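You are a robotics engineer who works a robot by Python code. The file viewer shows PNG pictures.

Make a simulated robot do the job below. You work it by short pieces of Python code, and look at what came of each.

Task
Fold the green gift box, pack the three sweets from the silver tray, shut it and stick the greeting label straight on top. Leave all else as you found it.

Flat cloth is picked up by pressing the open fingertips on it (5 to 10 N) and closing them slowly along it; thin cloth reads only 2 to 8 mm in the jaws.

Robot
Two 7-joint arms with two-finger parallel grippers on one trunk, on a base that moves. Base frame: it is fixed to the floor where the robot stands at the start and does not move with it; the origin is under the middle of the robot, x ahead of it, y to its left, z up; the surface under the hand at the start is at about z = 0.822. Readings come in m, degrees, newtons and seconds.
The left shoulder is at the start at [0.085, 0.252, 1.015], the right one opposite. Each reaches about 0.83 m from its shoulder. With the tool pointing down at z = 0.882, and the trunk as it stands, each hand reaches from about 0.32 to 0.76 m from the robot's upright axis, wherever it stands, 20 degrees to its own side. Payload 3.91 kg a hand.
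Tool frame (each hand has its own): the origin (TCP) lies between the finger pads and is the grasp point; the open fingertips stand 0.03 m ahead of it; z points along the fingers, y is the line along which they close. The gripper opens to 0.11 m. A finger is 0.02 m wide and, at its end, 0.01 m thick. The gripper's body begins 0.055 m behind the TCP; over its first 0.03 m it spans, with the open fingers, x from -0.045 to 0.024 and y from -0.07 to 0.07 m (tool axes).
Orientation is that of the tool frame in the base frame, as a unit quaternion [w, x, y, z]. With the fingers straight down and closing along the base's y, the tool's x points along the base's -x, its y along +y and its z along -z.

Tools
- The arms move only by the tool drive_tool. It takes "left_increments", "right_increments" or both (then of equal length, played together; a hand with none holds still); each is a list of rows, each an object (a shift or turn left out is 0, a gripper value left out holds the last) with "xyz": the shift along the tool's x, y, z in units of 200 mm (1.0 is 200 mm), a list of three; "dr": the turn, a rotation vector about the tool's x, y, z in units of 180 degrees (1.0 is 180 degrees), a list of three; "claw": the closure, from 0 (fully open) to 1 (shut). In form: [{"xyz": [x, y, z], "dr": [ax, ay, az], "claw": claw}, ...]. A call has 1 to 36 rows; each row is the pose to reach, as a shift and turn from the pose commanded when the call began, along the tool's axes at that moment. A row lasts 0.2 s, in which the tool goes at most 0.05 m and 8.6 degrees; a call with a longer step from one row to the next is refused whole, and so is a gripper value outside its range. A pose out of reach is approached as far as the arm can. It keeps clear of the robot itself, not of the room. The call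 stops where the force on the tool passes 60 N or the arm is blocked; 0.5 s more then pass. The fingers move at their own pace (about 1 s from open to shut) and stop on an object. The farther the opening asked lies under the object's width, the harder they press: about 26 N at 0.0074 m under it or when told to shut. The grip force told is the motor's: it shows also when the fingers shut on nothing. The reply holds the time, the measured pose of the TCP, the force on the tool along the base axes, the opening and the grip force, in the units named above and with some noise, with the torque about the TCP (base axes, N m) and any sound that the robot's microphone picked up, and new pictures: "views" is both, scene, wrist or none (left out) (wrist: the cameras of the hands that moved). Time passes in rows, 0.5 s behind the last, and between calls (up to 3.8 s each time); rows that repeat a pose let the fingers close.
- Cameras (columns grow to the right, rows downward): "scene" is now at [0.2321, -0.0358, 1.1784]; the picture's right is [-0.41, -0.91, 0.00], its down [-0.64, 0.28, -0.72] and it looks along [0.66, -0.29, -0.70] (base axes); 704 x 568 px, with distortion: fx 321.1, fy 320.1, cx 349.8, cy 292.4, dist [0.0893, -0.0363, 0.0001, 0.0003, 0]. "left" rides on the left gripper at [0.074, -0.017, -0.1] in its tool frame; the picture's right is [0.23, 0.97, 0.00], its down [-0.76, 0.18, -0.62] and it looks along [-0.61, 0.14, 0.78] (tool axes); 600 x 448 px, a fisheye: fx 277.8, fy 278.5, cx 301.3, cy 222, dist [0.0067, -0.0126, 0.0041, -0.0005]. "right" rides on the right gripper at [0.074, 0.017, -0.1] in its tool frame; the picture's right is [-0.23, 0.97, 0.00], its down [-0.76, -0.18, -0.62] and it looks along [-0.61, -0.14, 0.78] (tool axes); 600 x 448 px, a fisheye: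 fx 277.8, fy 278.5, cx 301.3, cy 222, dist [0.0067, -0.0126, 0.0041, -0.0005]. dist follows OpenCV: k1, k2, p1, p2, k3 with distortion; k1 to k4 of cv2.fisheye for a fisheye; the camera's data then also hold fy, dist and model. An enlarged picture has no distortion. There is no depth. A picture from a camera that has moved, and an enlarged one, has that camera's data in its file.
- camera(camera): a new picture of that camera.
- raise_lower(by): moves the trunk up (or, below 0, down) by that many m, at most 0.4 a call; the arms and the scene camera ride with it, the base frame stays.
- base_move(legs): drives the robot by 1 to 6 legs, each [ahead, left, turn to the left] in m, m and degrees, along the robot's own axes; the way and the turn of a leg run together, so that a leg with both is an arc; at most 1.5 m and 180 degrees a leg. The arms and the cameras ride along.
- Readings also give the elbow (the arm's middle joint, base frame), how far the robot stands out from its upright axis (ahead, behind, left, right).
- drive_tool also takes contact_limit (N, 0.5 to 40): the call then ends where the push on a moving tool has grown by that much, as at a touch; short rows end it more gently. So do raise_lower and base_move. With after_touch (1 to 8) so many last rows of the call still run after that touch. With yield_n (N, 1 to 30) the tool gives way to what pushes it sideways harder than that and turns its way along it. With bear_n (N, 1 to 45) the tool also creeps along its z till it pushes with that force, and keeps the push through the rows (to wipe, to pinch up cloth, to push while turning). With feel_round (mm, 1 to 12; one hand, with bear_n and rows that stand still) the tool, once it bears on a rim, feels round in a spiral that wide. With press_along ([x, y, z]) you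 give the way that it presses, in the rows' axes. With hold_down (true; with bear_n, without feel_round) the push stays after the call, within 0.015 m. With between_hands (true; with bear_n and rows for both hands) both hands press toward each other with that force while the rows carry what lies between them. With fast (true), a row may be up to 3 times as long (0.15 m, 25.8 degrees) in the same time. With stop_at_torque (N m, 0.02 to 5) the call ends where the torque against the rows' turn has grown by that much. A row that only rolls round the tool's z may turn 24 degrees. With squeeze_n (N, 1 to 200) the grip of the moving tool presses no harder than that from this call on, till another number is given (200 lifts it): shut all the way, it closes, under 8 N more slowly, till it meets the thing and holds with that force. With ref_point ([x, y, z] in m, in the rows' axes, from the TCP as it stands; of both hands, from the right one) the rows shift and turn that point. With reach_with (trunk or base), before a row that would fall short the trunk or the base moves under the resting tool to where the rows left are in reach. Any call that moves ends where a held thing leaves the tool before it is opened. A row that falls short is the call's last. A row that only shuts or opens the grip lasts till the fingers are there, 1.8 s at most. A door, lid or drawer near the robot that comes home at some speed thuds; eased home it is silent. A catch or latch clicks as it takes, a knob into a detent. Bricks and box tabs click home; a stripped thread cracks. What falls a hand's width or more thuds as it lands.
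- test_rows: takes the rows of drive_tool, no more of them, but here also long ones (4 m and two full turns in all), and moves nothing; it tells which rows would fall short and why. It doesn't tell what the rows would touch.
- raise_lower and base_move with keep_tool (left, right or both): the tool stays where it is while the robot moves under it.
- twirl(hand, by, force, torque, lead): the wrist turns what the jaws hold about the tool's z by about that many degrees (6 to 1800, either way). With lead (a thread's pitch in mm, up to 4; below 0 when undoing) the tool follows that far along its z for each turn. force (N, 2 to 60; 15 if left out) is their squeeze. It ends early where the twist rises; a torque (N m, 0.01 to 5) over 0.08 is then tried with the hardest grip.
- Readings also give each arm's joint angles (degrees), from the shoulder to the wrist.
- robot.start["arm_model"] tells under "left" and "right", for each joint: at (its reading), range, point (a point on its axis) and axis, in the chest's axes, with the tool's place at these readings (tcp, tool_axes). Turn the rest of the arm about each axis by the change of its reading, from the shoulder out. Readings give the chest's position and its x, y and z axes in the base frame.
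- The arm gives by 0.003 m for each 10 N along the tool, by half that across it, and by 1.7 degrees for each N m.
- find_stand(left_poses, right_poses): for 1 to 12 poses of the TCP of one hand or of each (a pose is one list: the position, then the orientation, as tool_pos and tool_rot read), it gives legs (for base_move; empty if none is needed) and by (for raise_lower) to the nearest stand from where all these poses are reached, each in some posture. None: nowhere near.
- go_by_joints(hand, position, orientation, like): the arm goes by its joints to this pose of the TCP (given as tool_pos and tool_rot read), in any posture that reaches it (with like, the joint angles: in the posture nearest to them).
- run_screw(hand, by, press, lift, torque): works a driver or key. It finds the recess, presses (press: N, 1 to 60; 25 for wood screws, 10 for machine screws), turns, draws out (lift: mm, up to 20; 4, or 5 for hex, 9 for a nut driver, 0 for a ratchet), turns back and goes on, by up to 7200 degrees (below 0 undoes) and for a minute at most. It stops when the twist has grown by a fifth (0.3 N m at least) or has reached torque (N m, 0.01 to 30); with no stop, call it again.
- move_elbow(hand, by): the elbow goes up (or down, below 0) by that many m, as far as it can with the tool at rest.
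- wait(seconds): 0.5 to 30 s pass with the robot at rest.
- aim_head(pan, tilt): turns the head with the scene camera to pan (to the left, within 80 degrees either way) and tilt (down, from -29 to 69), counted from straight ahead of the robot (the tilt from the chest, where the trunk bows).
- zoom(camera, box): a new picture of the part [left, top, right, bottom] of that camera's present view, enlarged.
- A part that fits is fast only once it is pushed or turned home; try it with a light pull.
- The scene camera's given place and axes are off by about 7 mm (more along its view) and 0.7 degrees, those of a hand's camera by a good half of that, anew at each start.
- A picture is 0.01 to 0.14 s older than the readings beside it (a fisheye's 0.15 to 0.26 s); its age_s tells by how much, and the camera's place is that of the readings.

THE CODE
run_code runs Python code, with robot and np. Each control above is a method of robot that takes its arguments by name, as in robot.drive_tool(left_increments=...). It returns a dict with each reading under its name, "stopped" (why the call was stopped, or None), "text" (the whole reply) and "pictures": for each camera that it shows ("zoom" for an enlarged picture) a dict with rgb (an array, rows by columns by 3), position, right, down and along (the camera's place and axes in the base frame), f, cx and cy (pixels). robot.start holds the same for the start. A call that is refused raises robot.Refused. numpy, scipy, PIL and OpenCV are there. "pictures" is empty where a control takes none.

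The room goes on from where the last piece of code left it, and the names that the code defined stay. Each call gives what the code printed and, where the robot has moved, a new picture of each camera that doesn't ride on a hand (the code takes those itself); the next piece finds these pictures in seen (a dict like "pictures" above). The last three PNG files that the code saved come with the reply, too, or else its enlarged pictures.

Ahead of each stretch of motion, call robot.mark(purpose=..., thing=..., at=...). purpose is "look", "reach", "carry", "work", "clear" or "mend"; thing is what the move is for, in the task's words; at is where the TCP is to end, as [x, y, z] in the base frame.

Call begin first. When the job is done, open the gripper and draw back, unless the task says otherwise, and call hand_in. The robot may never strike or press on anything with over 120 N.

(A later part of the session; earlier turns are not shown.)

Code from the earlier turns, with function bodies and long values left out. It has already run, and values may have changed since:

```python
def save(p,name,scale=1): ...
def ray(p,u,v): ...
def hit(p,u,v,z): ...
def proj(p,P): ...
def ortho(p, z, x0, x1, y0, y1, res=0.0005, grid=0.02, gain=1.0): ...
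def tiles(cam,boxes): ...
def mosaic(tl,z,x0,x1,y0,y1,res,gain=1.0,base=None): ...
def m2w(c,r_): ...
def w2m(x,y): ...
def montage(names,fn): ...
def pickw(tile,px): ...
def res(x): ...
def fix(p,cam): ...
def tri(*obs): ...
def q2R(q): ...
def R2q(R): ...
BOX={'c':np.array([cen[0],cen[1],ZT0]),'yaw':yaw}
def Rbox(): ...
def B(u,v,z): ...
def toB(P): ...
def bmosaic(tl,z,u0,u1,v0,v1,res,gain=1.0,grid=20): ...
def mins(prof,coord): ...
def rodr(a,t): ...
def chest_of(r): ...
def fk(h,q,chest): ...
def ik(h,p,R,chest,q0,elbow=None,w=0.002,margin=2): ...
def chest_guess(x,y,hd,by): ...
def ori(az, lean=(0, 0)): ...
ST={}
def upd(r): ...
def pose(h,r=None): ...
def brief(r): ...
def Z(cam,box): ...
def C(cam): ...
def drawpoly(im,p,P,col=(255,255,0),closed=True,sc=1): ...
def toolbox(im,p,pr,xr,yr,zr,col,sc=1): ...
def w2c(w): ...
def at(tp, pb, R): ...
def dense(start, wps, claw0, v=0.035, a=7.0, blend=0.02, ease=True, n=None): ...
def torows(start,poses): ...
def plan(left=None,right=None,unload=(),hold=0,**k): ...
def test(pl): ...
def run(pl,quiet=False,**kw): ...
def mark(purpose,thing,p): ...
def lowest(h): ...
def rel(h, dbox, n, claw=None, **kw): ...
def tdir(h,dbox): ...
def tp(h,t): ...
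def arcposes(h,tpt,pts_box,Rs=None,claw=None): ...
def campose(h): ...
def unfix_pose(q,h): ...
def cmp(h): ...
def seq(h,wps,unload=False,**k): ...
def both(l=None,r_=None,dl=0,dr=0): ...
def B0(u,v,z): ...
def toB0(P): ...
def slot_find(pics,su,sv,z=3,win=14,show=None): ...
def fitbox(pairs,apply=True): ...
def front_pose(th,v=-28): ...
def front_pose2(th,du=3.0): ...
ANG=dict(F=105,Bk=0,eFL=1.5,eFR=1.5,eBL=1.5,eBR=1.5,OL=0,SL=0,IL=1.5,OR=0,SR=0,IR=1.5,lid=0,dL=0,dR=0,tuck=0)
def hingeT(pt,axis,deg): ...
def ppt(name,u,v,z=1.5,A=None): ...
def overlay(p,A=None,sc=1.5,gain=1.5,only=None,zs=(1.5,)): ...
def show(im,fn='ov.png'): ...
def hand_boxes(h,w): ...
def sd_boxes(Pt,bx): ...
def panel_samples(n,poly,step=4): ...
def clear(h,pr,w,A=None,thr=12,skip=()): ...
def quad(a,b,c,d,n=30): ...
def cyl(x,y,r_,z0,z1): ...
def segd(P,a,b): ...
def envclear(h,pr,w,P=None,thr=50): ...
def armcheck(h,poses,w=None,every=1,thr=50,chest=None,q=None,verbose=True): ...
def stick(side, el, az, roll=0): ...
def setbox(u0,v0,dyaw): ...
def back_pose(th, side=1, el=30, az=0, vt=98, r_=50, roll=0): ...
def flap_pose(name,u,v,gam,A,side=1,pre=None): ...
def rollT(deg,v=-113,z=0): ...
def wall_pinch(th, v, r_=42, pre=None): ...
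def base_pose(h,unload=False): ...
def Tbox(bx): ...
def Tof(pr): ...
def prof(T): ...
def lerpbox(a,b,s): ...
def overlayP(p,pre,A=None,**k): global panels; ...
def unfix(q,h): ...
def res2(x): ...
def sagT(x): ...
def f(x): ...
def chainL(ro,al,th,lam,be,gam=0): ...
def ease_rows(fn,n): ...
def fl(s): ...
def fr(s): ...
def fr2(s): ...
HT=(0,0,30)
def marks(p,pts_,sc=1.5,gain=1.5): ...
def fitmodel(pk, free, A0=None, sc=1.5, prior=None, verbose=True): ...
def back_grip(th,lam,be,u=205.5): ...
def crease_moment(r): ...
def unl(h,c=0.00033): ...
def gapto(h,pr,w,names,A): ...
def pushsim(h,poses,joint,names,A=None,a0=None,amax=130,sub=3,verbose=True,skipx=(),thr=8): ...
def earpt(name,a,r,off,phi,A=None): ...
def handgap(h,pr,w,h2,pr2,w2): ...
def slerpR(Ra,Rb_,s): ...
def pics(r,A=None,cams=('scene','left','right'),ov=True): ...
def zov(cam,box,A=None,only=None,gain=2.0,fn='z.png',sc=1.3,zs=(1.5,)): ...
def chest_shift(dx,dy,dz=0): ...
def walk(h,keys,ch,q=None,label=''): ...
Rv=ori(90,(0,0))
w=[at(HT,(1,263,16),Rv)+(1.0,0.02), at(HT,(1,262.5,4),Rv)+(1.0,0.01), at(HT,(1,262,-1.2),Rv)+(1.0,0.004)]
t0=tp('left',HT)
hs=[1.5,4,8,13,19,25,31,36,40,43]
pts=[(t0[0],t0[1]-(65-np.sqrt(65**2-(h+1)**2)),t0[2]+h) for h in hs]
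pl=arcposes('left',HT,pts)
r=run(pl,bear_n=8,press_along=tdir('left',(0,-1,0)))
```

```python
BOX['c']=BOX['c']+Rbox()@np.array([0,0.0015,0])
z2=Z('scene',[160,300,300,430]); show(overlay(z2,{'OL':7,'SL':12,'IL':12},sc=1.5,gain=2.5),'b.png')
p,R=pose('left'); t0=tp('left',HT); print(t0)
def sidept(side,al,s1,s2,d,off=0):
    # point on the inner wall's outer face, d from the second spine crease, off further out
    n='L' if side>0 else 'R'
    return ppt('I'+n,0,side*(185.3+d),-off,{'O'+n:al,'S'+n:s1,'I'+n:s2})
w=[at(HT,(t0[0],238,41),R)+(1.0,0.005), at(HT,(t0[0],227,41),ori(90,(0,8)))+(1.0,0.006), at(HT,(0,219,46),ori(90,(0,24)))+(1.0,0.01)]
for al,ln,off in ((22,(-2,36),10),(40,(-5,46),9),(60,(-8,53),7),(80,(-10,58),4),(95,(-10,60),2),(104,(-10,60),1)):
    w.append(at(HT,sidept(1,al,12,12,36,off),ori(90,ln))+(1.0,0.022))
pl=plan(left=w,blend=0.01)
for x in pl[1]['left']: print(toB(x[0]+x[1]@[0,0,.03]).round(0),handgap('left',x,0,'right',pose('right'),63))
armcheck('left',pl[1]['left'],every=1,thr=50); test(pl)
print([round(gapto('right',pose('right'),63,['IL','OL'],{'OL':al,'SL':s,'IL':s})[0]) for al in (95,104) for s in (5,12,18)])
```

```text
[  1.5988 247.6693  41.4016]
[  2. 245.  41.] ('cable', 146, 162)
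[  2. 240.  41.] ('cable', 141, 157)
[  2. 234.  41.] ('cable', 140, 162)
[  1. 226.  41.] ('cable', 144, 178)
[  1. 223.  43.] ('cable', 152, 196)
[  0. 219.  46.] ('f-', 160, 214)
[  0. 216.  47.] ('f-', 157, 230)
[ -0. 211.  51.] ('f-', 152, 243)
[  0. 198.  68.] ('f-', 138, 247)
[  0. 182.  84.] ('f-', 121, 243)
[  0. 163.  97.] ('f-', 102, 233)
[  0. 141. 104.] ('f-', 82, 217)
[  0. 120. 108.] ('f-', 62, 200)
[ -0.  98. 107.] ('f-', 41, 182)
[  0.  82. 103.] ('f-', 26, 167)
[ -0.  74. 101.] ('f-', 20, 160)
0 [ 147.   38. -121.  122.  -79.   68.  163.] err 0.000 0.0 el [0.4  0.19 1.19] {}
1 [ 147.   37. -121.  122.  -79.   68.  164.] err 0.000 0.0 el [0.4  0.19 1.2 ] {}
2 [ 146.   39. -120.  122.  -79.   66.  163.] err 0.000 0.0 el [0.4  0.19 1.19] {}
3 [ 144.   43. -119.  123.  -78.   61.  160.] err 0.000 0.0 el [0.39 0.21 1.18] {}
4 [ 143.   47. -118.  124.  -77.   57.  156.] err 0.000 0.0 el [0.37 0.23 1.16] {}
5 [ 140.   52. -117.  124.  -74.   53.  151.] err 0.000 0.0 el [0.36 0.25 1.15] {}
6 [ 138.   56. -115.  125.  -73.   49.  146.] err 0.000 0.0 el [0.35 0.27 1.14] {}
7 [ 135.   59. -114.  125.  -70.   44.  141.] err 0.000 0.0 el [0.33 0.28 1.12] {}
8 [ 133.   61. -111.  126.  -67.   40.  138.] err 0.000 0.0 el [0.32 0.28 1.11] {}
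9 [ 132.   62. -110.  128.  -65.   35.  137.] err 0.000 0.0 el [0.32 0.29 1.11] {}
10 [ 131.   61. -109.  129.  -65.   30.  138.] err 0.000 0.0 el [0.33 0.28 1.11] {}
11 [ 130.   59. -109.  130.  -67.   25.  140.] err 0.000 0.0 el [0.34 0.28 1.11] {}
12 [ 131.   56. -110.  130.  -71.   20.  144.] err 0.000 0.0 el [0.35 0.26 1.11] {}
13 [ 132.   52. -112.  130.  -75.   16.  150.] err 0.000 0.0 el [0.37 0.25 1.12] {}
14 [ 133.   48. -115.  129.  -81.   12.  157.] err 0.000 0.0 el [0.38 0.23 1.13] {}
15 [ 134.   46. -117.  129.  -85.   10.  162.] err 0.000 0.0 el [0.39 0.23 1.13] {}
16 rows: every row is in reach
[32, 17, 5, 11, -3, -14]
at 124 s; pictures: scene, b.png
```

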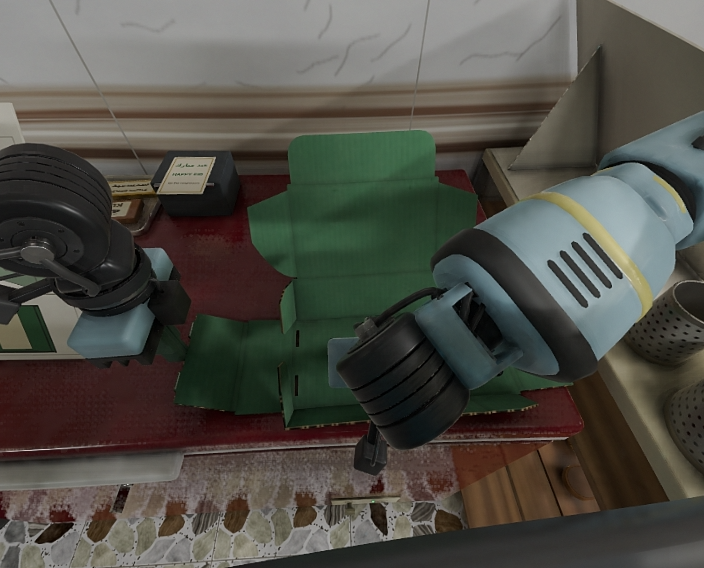

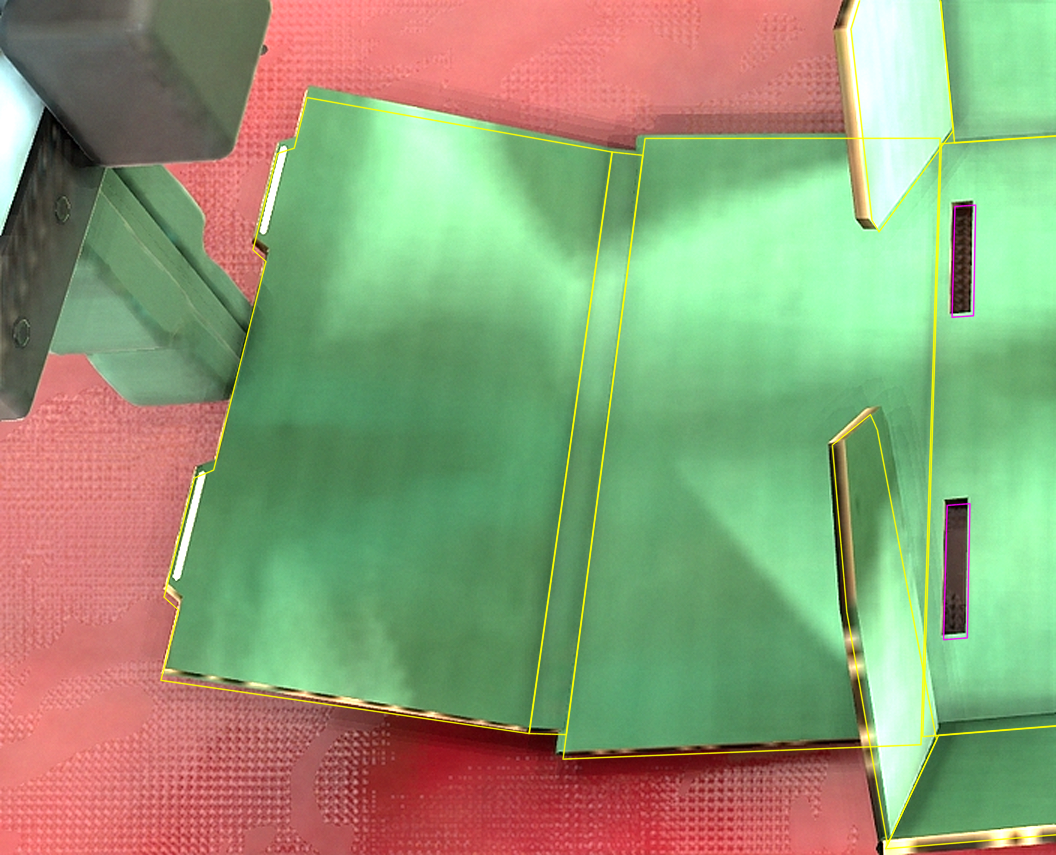

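```python
w=[at(HT,(t0[0],238,41),R)+(1.0,0.005), at(HT,(t0[0],227,41),ori(90,(0,8)))+(1.0,0.006), at(HT,(0,219,46),ori(90,(0,24)))+(1.0,0.01)]
for al,ln,off,d in ((22,(-2,36),10,36),(40,(-5,46),9,32),(60,(-8,53),7,26),(80,(-10,58),4,20),(95,(-10,60),2,16)):
    w.append(at(HT,sidept(1,al,11,11,d,off),ori(90,ln))+(1.0,0.022))
pl=plan(left=w,blend=0.01)
print([toB(x[0]+x[1]@[0,0,.03]).round(0)[1:].tolist() for x in pl[1]['left']])
mark('work','green gift box: left side wall',pl[1]['left'][-1][0])
r=run(pl)
print(tp('left',HT))
PP=pics(r,{'OL':95,'SL':11,'IL':11,'eFL':98,'eBL':98},cams=('scene','left'))
```

```text
[[245.0, 41.0], [240.0, 41.0], [233.0, 41.0], [226.0, 42.0], [222.0, 44.0], [219.0, 46.0], [215.0, 46.0], [208.0, 53.0], [193.0, 70.0], [172.0, 82.0], [150.0, 90.0], [127.0, 93.0], [109.0, 90.0], [102.0, 89.0]]
t 126.9 stopped: None
left box [ -5.1 126.5 108.4] F [2.1 0.5 6.7] M [-0.1  -0.01 -0.01] w 0.0 20.2 q [ 128.   52. -112.  129.  -76.   14.  148.] el [0.37 0.25 1.1 ]
right box [-11.2   3.2  33.1] F [-2.7 -2.7 26.1] M [-0.15 -0.1   0.1 ] w 0.0627 5.9 q [ 128.   20. -112.  134.   54.  -89.  124.] el [ 0.46 -0.58  1.12]
["left joints allow a turn about the tool's z of: [320.0, -170.0]"]
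[ -0.5564 100.4703  94.2306]
at 127 s; pictures: scene, scene.png, left.png
```

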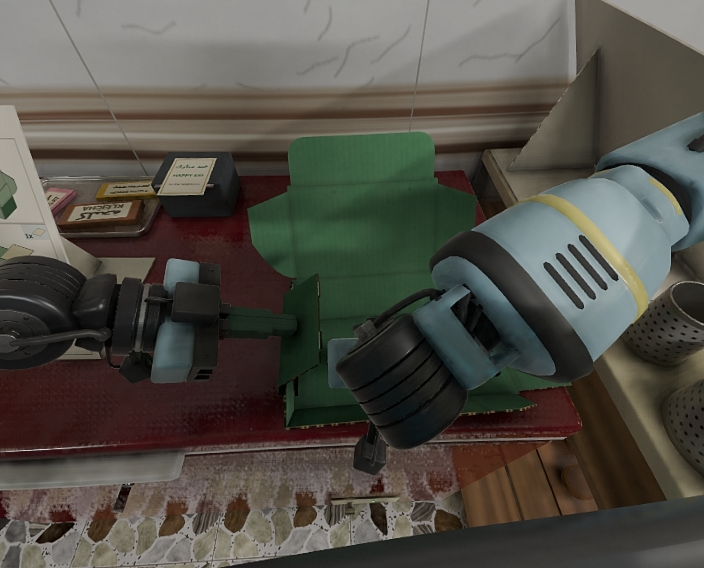

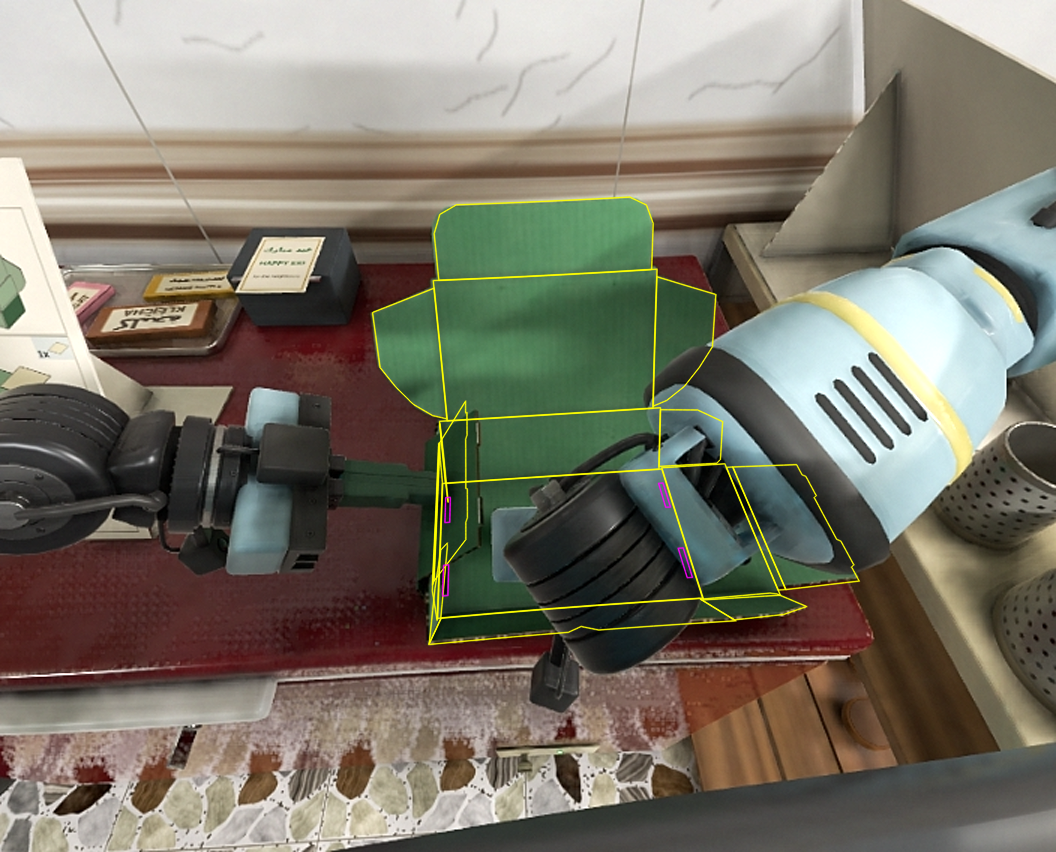

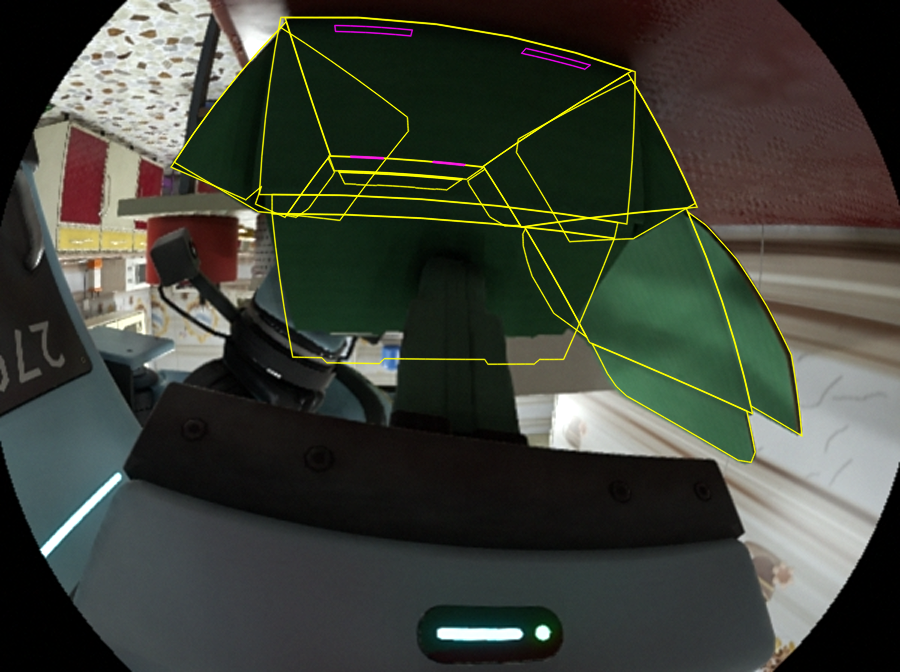

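```python
A={'OL':84,'SL':25,'IL':25,'eFL':88,'eBL':88}
z2=Z('scene',[250,260,380,440]); show(overlay(z2,A,sc=1.5,gain=2.5),'b.png')
z1=Z('left',[100,0,480,260]); show(overlay(z1,A,sc=1.5,gain=3.5),'a.png')
z3=Z('right',[400,40,600,300]); show(overlay(z3,A,sc=1.5,gain=2.5),'c.png')
```

```text
at 127 s; pictures: b.png, a.png, c.png
```

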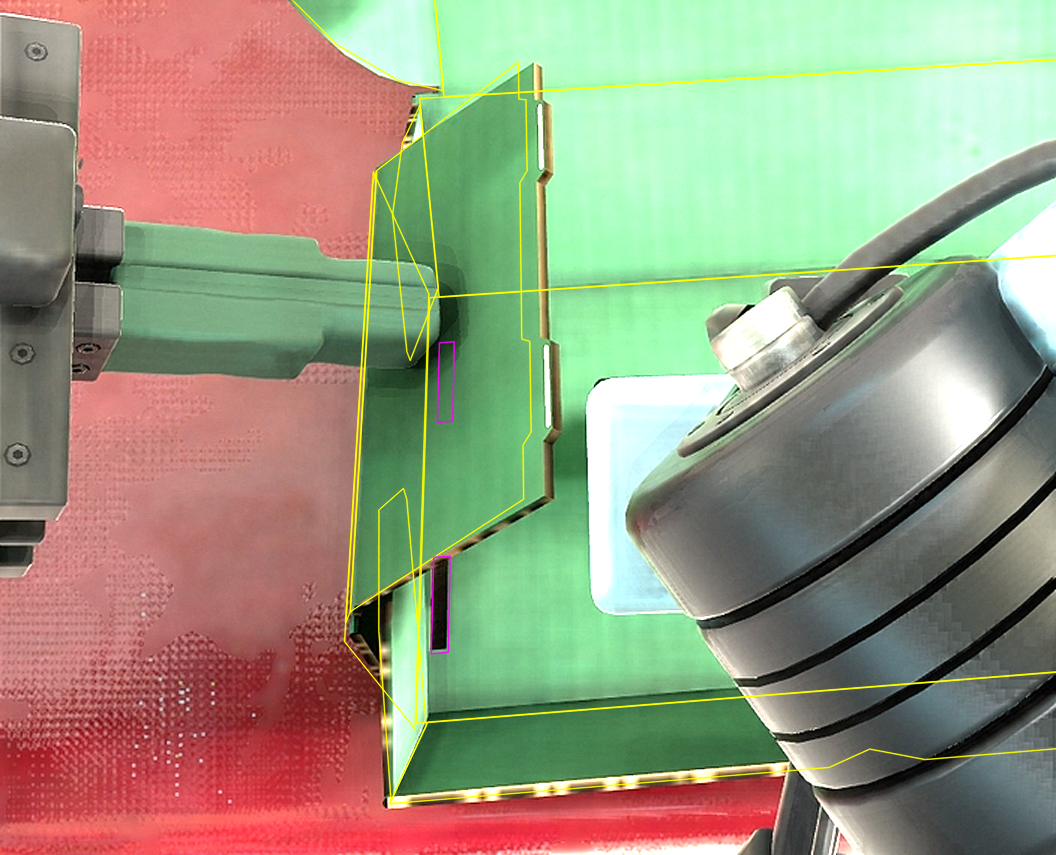

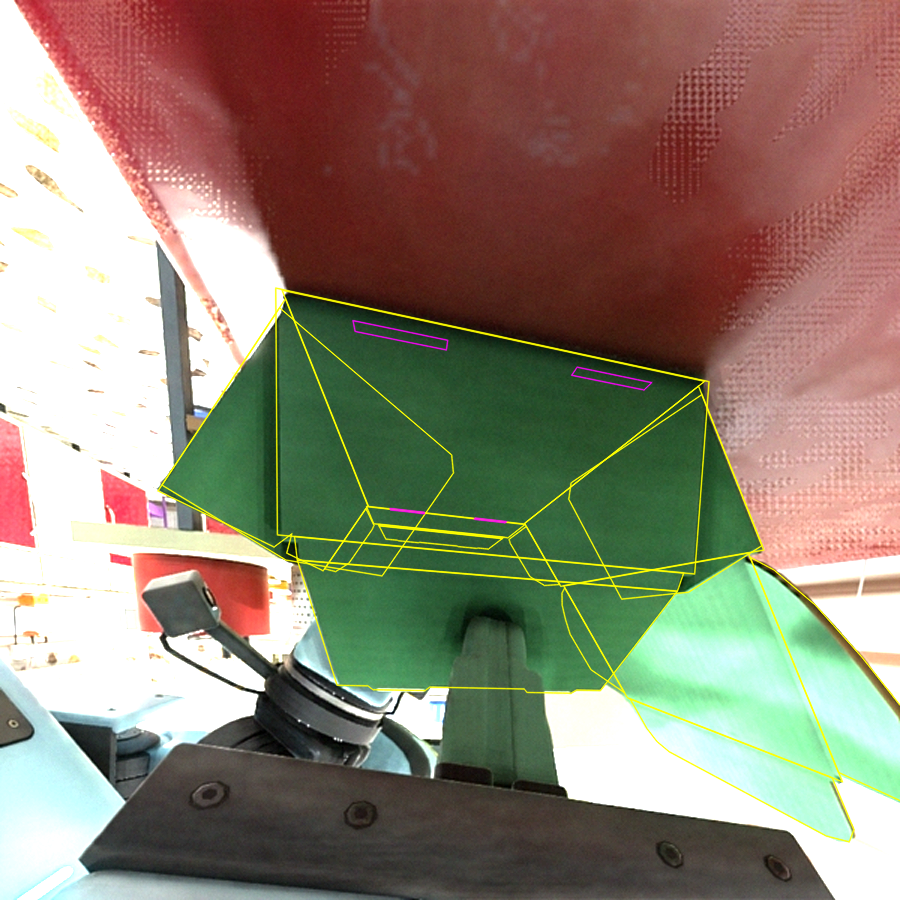

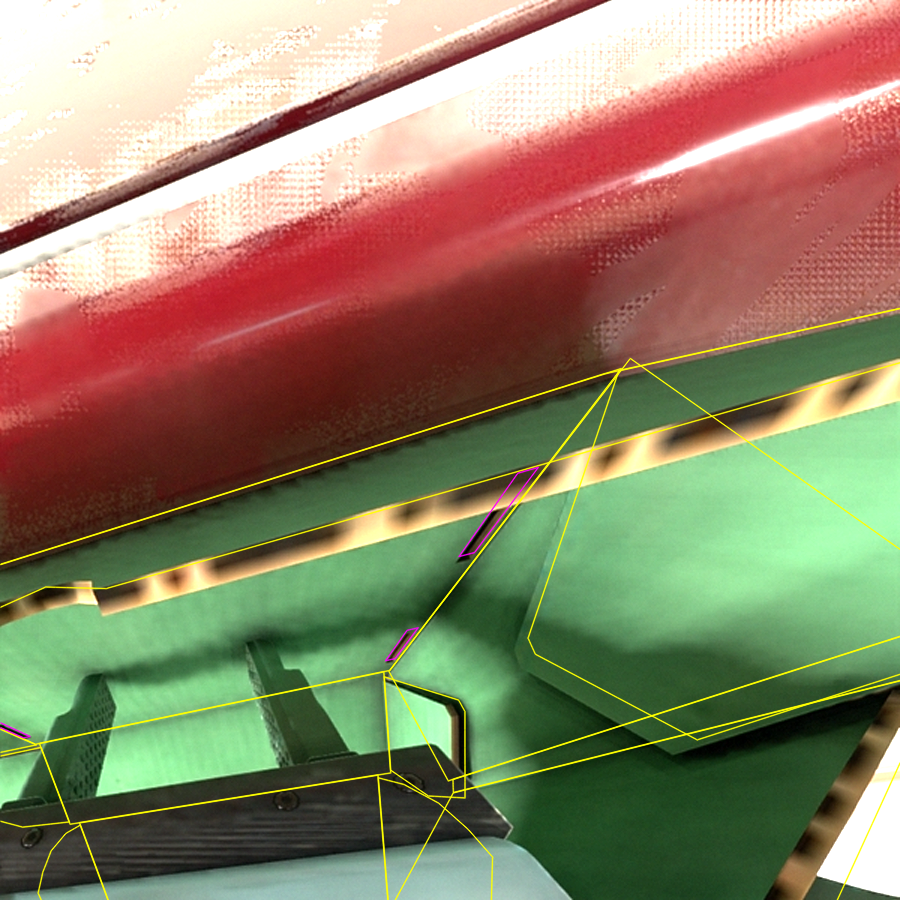

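```python
Arest={'OL':42,'SL':9,'IL':9}
pL,RL=pose('left'); pR,RR=unl('right')
wl=[at(HT,(5,128,112),RL)+(1.0,0.02), at(HT,(25,160,150),RL)+(1.0,0.03), at(HT,(55,170,185),ori(90,(-14,62)))+(1.0,0.035)]
Rw=ori(180,(0,-22))
wr=[at(HT,(2,0,25),ori(180,(-27,0)))+(w2c(40),0.025), at(HT,(-10,-50,80),ori(180,(-15,-10)))+(1.0,0.04), at(HT,(-40,-150,92),Rw)+(1.0,0.04)]
sl=seq('left',wl,blend=0.015); sr=seq('right',wr,unload=True,blend=0.015)
pl=both(sl,sr,dr=3)
for a,b in zip(pl[1]['left'],pl[1]['right']): print(toB(a[0]+a[1]@[0,0,.03]).round(0),toB(b[0]+b[1]@[0,0,.03]).round(0),clear('right',b,110*(1-b[2]),Arest,10))
qR=armcheck('right',pl[1]['right'],every=2,thr=60); qL=armcheck('left',pl[1]['left'],every=3,thr=60); test(pl)
```

```text
[  1. 109. 100.] [ 6.  4. -1.] {'base:f+': -6.2, 'table:f-': -6.4}
[  5. 126. 112.] [ 6.  4. -1.] {'base:f+': -6.2, 'table:f-': -6.4}
[ 15. 144. 131.] [ 6.  4. -1.] {'base:f+': -6.2, 'table:f-': -6.4}
[ 29. 160. 154.] [ 4.  2. 10.] {'base:f+': 1.9, 'table:f-': 4.7}
[ 47. 167. 175.] [ 1. -7. 31.] {}
[ 55. 170. 185.] [ -4. -26.  54.] {}
[ 55. 170. 185.] [-10. -48.  74.] {}
[ 55. 170. 185.] [-18. -78.  83.] {}
[ 55. 170. 185.] [ -28. -112.   87.] {}
[ 55. 170. 185.] [ -36. -138.   90.] {}
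[ 55. 170. 185.] [ -40. -150.   92.] {}
0 [ 127.   20. -113.  134.   52.  -88.  125.] err 0.000 0.0 el [ 0.46 -0.58  1.11] {'card2:elbow': 44}
2 [ 127.   20. -113.  134.   52.  -88.  125.] err 0.000 0.0 el [ 0.46 -0.58  1.11] {'card2:elbow': 44}
4 [ 131.   26. -108.  135.   63.  -83.  116.] err 0.000 0.0 el [ 0.44 -0.62  1.14] {'card2:elbow': 29}
6 [ 134.   44. -101.  139.   79.  -74.   99.] err 0.000 0.0 el [ 0.39 -0.71  1.15] {}
8 [134.  64. -98. 139.  95. -70.  77.] err 0.000 0.0 el [ 0.3  -0.78  1.12] {}
10 [133.  74. -97. 136. 105. -71.  63.] err 0.000 0.0 el [ 0.25 -0.81  1.11] {'cups:elbow': 57}
0 [ 126.   54. -110.  129.  -73.   16.  144.] err 0.000 0.0 el [0.36 0.26 1.1 ] {}
3 [125.  62. -97. 125. -54.  31. 128.] err 0.000 0.0 el [0.32 0.29 1.1 ] {}
6 [126.  62. -93. 121. -51.  33. 126.] err 0.000 0.0 el [0.32 0.29 1.1 ] {}
9 [126.  62. -93. 121. -51.  33. 126.] err 0.000 0.0 el [0.32 0.29 1.1 ] {}
10 [126.  62. -93. 121. -51.  33. 126.] err 0.000 0.0 el [0.32 0.29 1.1 ] {}
11 rows: every row is in reach
at 127 s; pictures: scene
```

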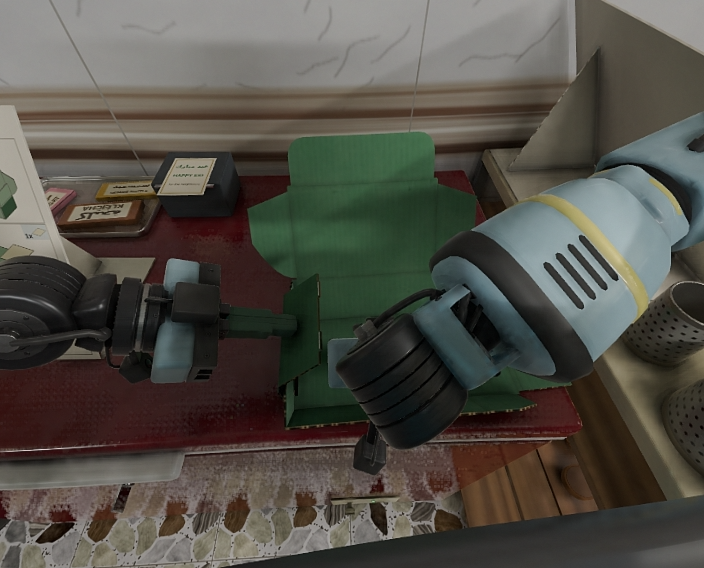

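```python
mark('clear','green gift box: change of holding hand',pl[1]['left'][-1][0])
r=run(pl)
ANG.update({'OL':42,'SL':9,'IL':9})
PP=pics(r,None,cams=('scene','right'))
```

```text
t 130.1 stopped: None
left box [ 50.1 193.8 196.7] F [-0.2 -0.2 -0.1] M [0. 0. 0.] w 0.0 20.5 q [126.  62. -93. 121. -52.  34. 127.] el [0.32 0.28 1.1 ]
right box [ -39.9 -161.5  120. ] F [-1.2  0.5 -0.5] M [0.02 0.03 0.01] w 0.0 20.3 q [131.  74. -95. 136. 106. -72.  63.] el [ 0.26 -0.81  1.11]
["left joints allow a turn about the tool's z of: [310.0, -100.0]", "right joints allow a turn about the tool's z of: [110.0, -230.0]"]
at 130 s; pictures: scene, scene.png, right.png
```

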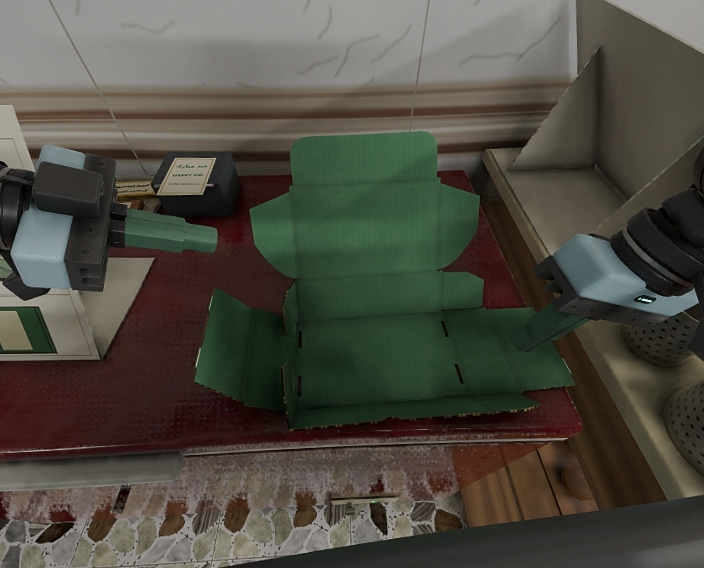

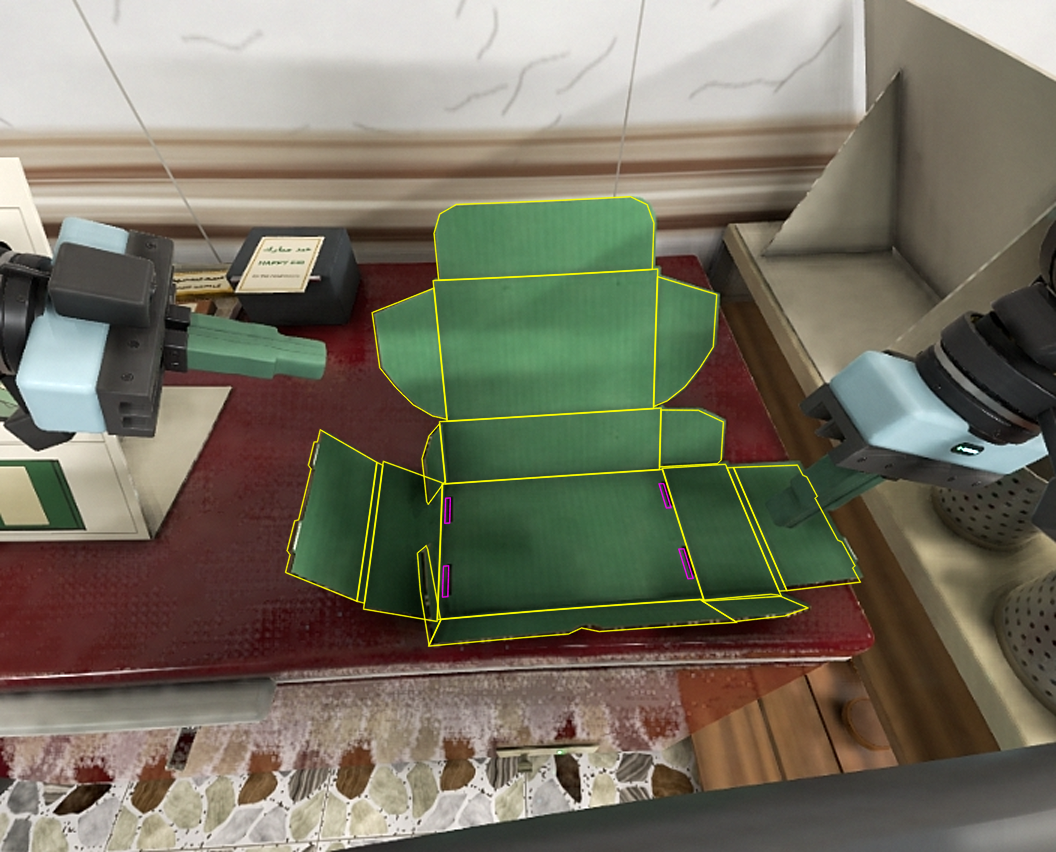

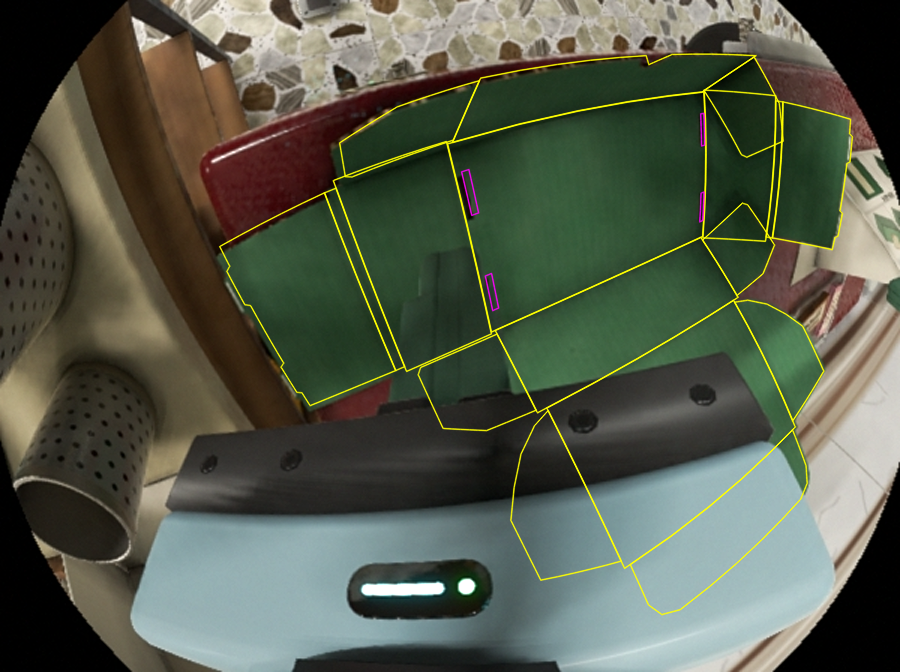

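```python
def sweep(name,Ra,Rb_,end=168,a0=37,a1=23,r0=42,r1=47,start=-20,A=None):
    w=[at(HT,earpt(name,a0,r0,12,start,A),Ra)+(1.0,0.02)]
    for phi in list(range(0,151,15))+[160,end]:
        s=np.clip((phi-60)/60,0,1)
        w.append(at(HT,earpt(name,a0+(a1-a0)*s,r0+(r1-r0)*s,11,phi,A),slerpR(Ra,Rb_,s))+(1.0,0.012 if phi<130 else 0.008))
    return w
RfR=ori(180,(0,-25)); RfR2=ori(180,(8,-30)); RbR=ori(180,(0,-28)); RbR2=ori(180,(-18,-30))
keys=[('eFR0',at(HT,(-128,-150,50),RfR)),('eFR160',at(HT,earpt('eFR',23,47,11,165),RfR2)),('mid',at(HT,(0,-150,80),RbR)),
      ('eBR0',at(HT,(130,-150,45),RbR)),('eBR160',at(HT,earpt('eBR',23,47,11,165),RbR2)),
      ('H1a',at(HT,(0,-117,85),ori(270,(0,-5)))),('H1b',at(HT,(0,-115,52),ori(270,(0,-5))))]
for dx,dy in ((0,0),(-0.055,0.0),(-0.055,0.04)):
    print(dx,dy); walk('right',keys,chest_shift(dx,dy))
for dx,dy in ((0,0),(-0.055,0.04)):
  for nm,pr in (('press',at(HT,(0,58,3),ori(180,(-10,5)))),('strad0',at(HT,(0,150,110),ori(180,(0,30)))),('strad',at(HT,(0,110,20),ori(180,(0,0))))):
    q,e,er,P=ik('left',pr[0],pr[1],chest_shift(dx,dy),np.array([120,50,-95,120,85,-70,-100.]))
    print(dx,nm,q.round(0),'%.3f'%e,P[3].round(2),envclear('left',pr,50,P,50))
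```

```text
0 0
   eFR0 [ 87.  81. -60. 142. 105. -72.  58.] 0.031 el [ 0.21 -0.82  1.06] {'cups:elbow': 14}
   eFR160 [ 80.  57. -53. 135.  92. -79.  72.] 0.000 el [ 0.3  -0.76  0.97] {'table2:elbow': 44, 'cups:elbow': -48}
   mid [ 83.  68. -45. 128. 100. -82.  58.] 0.000 el [ 0.27 -0.8   1.02] {'cups:elbow': -33}
   eBR0 [ 89.  51. -51.  98.  93. -87.  43.] 0.000 el [ 0.34 -0.74  0.99] {'card2:fore': 19, 'cups:elbow': -36}
   eBR160 [ 79.  54. -52. 129.  68. -71.  67.] 0.000 el [ 0.31 -0.75  0.96] {'table2:elbow': 34, 'cups:elbow': -45}
   H1a [ 101.   48.  -59.  128.   90. -106.  -11.] 0.000 el [ 0.37 -0.73  1.02] {'cups:elbow': -9}
   H1b [  97.   49.  -61.  128.   85. -103.  -12.] 0.000 el [ 0.36 -0.73  1.  ] {'cups:elbow': -17}
-0.055 0.0
   eFR0 [124.  79. -98. 142.  99. -64.  63.] 0.003 el [ 0.18 -0.82  1.09] {}
   eFR160 [120.  58. -97. 124. 106. -59.  62.] 0.000 el [ 0.29 -0.76  1.08] {'cups:elbow': 31}
   mid [125.  66. -93. 116. 110. -68.  49.] 0.000 el [ 0.24 -0.79  1.1 ] {'cups:elbow': 48}
   eBR0 [120.  49. -93.  83. 113. -70.  32.] 0.000 el [ 0.32 -0.73  1.08] {'card2:fore': 9, 'cups:elbow': 40}
   eBR160 [118.  55. -97. 117.  80. -48.  67.] 0.000 el [ 0.3  -0.75  1.08] {'cups:elbow': 27}
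   H1a [131.  49. -95. 116.  99. -84. -20.] 0.000 el [ 0.32 -0.73  1.13] {}
   H1b [128.  48. -97. 116.  95. -81. -20.] 0.000 el [ 0.32 -0.73  1.11] {}
-0.055 0.04
   eFR0 [126.  86. -99. 141. 102. -67.  53.] 0.000 el [ 0.13 -0.79  1.09] {}
   eFR160 [122.  64. -99. 123. 109. -61.  55.] 0.000 el [ 0.26 -0.74  1.09] {'cups:elbow': 48}
   mid [127.  71. -96. 114. 112. -70.  42.] 0.000 el [ 0.22 -0.76  1.1 ] {}
   eBR0 [121.  52. -95.  81. 116. -71.  26.] 0.000 el [ 0.31 -0.7   1.09] {'card2:fore': 19}
   eBR160 [120.  60. -99. 117.  86. -47.  59.] 0.000 el [ 0.27 -0.73  1.08] {'cups:elbow': 47}
   H1a [132.  55. -97. 116.  99. -85. -26.] 0.000 el [ 0.3  -0.71  1.13] {}
   H1b [129.  54. -99. 117.  95. -81. -26.] 0.000 el [ 0.3  -0.71  1.11] {}
0 press [  95.   13.  -74.  115.   60. -104.   90.] 0.000 [0.44 0.05 0.95] {}
0 strad0 [ 139.   46. -105.  123.  111.  -54.   68.] 0.000 [0.38 0.22 1.16] {}
0 strad [124.  21. -98. 112.  90. -83.  89.] 0.000 [0.46 0.09 1.1 ] {}
-0.055 press [102.   7. -78.  99.  63. -96.  84.] 0.000 [0.4  0.06 0.99] {}
-0.055 strad0 [ 141.   35. -109.  109.  118.  -51.   61.] 0.000 [0.36 0.21 1.18] {}
-0.055 strad [125.  12. -99.  96.  93. -81.  80.] 0.000 [0.42 0.09 1.11] {}
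at 130 s; pictures: none, as the robot has not moved
```

```python
mark('reach','green gift box: right ears (room for the elbow)',pose('right')[0]+np.array([-0.07,0.04,0]))
r=upd(robot.base_move(legs=[[-0.07,0.04,0]])); brief(r); print(r['text'][-330:])
PP=pics(r,None,cams=('scene','right'))
```

```text
t 131.7 stopped: None
left box [-21.2 230.4 195.6] F [-0.3 -0.7  0.7] M [ 0.   -0.01  0.  ] w 0.0 19.9 q [126.  62. -94. 121. -52.  34. 127.] el [0.25 0.33 1.1 ]
right box [-109.  -125.3  119.8] F [ 0.4 -0.5 -0.2] M [ 0.01 -0.03 -0.03] w 0.0 20.3 q [131.  74. -95. 136. 106. -72.  63.] el [ 0.19 -0.77  1.11]
ight_elbow: [0.187, -0.7686, 1.1062]
trunk travel left (down, up): [-0.352, 0.162]
robot x, y, heading: [-0.0031, -0.2023, -0.4]
stands out: [0.519, 0.305, 0.598, 0.629]
chest position: [0.0535, -0.2042, 1.0979]
chest axes: [[0.8606, -0.004, -0.5092], [0.0048, 1.0, 0.0002], [0.5092, -0.0026, 0.8606]]
head pan, tilt: [-8.1, 52.1]
at 132 s; pictures: scene, scene.png, right.png
```

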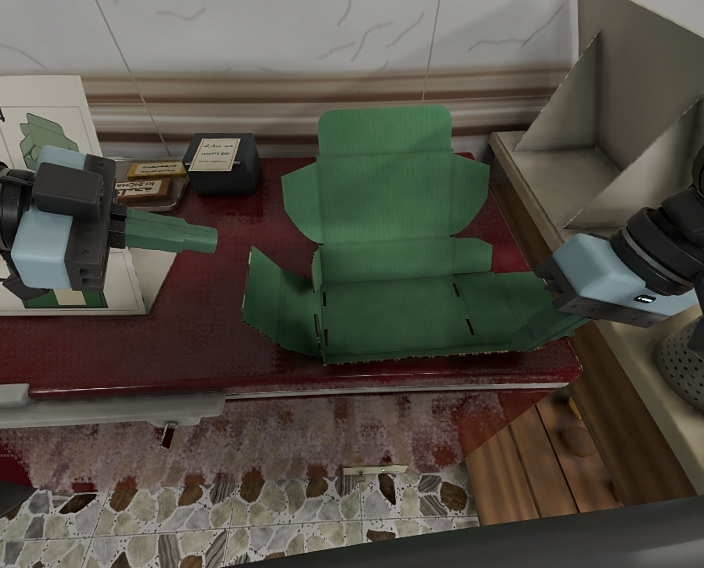

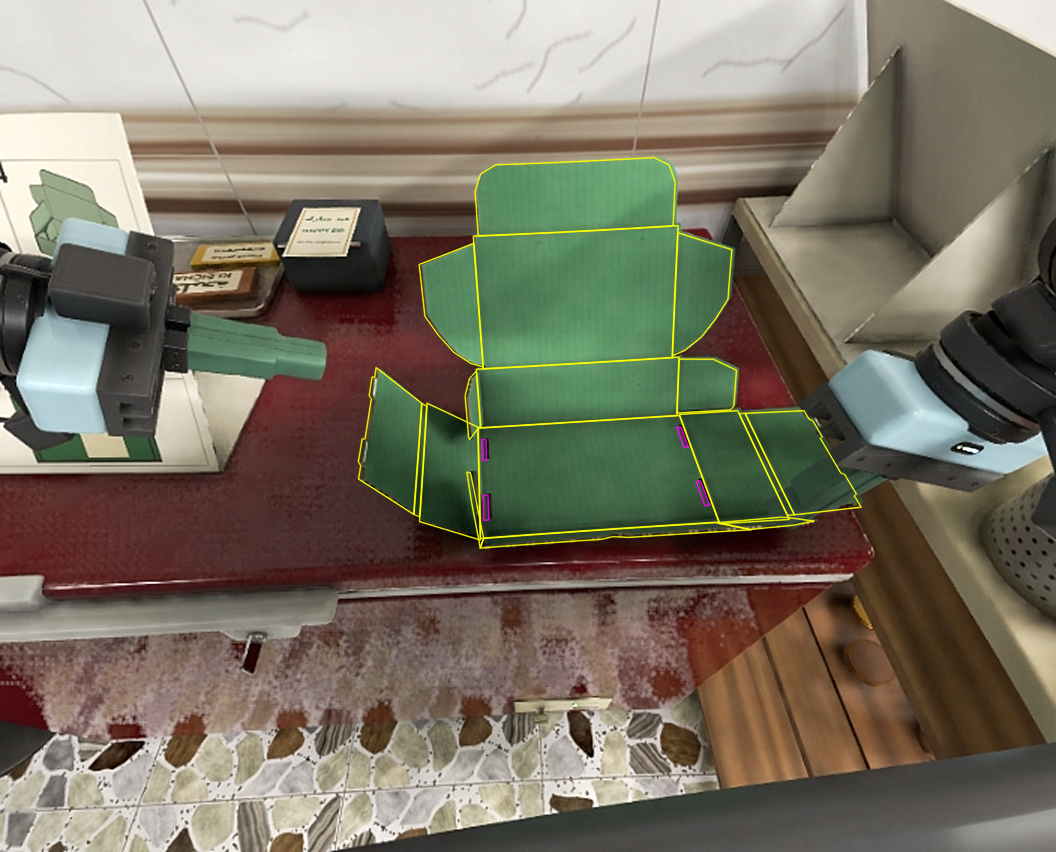

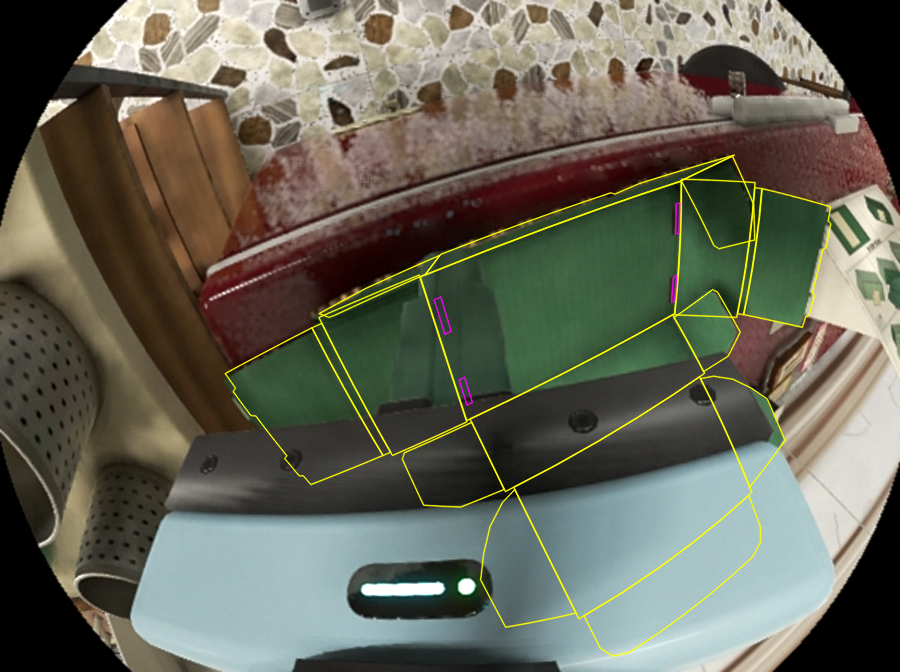

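```python
ch=chest_of(ST['r']); q0=np.array(ST['r']['left_joint angles'])
Rp=ori(180,(-4,0)); tgt=at(HT,(0,58,95),Rp)
q1,e,er,P=ik('left',tgt[0],tgt[1],ch,np.array([138,25,-108,100,90,-75,85.])); print(q1.round(0),e,P[3].round(2))
for s in np.linspace(0,1,13):
    q=q0+(q1-q0)*s; p,R,P=fk('left',q,ch)
    print(round(s,2),toB(p+R@[0,0,.03]).round(0),(Rbox().T@R)[:,2].round(2),clear('left',(p,R),0,thr=40),envclear('left',(p,R),0,P,60),handgap('left',(p,R),0,'right',pose('right'),0))
```

```text
[ 136.    3. -100.   88.  102.  -81.   80.] 3.2386680470330815e-06 [0.4  0.04 1.17]
0.0 [-15. 206. 181.] [ 0.19 -0.87 -0.46] {} {} ('f-', 303, 484)
0.08 [  5. 169. 222.] [ 0.22 -0.93 -0.29] {} {} ('f-', 277, 463)
0.17 [ 33. 142. 257.] [ 0.28 -0.95 -0.15] {} {} ('f-', 267, 441)
0.25 [ 66. 122. 281.] [ 0.38 -0.92 -0.05] {} {} ('f-', 270, 417)
0.33 [100. 107. 291.] [ 0.5  -0.87 -0.02] {} {} ('f-', 279, 392)
0.42 [131.  96. 286.] [ 0.61 -0.79 -0.06] {} {} ('cam', 264, 367)
0.5 [154.  86. 267.] [ 0.69 -0.7  -0.17] {} {} ('cam', 241, 340)
0.58 [166.  78. 237.] [ 0.73 -0.61 -0.32] {} {} ('cam', 219, 312)
0.67 [161.  70. 200.] [ 0.71 -0.5  -0.49] {'lid:f+': 39.5, 'tuck:f+': 36.8} {} ('cam', 196, 283)
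0.75 [141.  64. 163.] [ 0.62 -0.39 -0.68] {'lid:f+': 30.4, 'tuck:f+': 33.8} {} ('cam', 172, 253)
0.83 [105.  60. 130.] [ 0.48 -0.27 -0.83] {'lid:f+': 38.8} {} ('cam', 148, 223)
0.92 [ 57.  58. 106.] [ 0.29 -0.14 -0.95] {} {} ('cam', 129, 192)
1.0 [-0. 58. 95.] [ 0.07 -0.   -1.  ] {} {} ('body', 117, 160)
at 132 s; pictures: none, as the robot has not moved
```

```python
for tip,ln,seed in (((-15,110,130),(-8,30),[140,30,-110,100,100,-50,70]),((-20,125,140),(-12,40),[140,35,-115,100,100,-30,70]),((-20,125,140),(-20,40),[130,45,-105,100,80,-25,70]),((-15,110,130),(-25,30),[130,40,-105,100,70,-40,80])):
    tgt=at(HT,tip,ori(175,ln))
    q1,e,er,P=ik('left',tgt[0],tgt[1],ch,np.array(seed,float)); 
    pa=fk('left',q0,ch)[0]; dev=0; cl=99; mx=[]
    for s in np.linspace(0,1,21):
        p,R,P_=fk('left',q0+(q1-q0)*s,ch); d=tgt[0]-pa; t=np.clip((p-pa)@d/(d@d),0,1); dev=max(dev,np.linalg.norm(p-pa-t*d))
        c=clear('left',(p,R),0,thr=99); cl=min([cl]+list(c.values())); mx.append(toB(p+R@[0,0,.03]))
    print(tip,ln,q1.round(0),P[3].round(2),'dev %.3f'%dev,'clear',cl,np.max(mx,0).round(0))
```

```text
(-15, 110, 130) (-8, 30) [ 142.   31. -105.  113.  105.  -49.   71.] [0.36 0.19 1.19] dev 0.135 clear 50.2 [ 83. 206. 288.]
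(-20, 125, 140) (-12, 40) [ 145.   38. -112.  120.  104.  -34.   69.] [0.33 0.23 1.19] dev 0.113 clear 58.2 [ 48. 206. 278.]
(-20, 125, 140) (-20, 40) [ 138.   41. -104.  126.   81.  -39.   85.] [0.33 0.24 1.16] dev 0.112 clear 56.0 [ 36. 206. 279.]
(-15, 110, 130) (-25, 30) [ 137.   33. -101.  125.   71.  -52.   95.] [0.36 0.2  1.17] dev 0.126 clear 48.6 [ 42. 206. 285.]
at 132 s; pictures: none, as the robot has not moved
```

```python
tgt=at(HT,(-18,120,135),ori(177,(-16,37)))
q1,e,er,P=ik('left',tgt[0],tgt[1],ch,np.array([138,38,-104,122,85,-42,80.])); print(q1.round(0))
mark('reach','green gift box: hold the base down',tgt[0])
r=upd(robot.go_by_joints(hand='left',position=tgt[0].tolist(),orientation=list(map(float,R2q(tgt[1]))),like=q1.tolist())); brief(r)
PP=pics(r,None,cams=('scene','left'))
```

```text
[ 138.   38. -103.  122.   89.  -42.   82.]
t 136.0 stopped: None
left box [-25.7 138.9 157.2] F [0.2 0.1 0.3] M [-0.    0.03 -0.02] w 0.0 19.8 q [ 138.   38. -102.  122.   89.  -43.   81.] el [0.34 0.23 1.16]
right box [-109.5 -125.1  119.9] F [-0.6 -0.5 -0.2] M [0. 0. 0.] w 0.0 20.3 q [132.  74. -95. 136. 106. -72.  63.] el [ 0.19 -0.77  1.1 ]
at 136 s; pictures: scene, scene.png, left.png
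```

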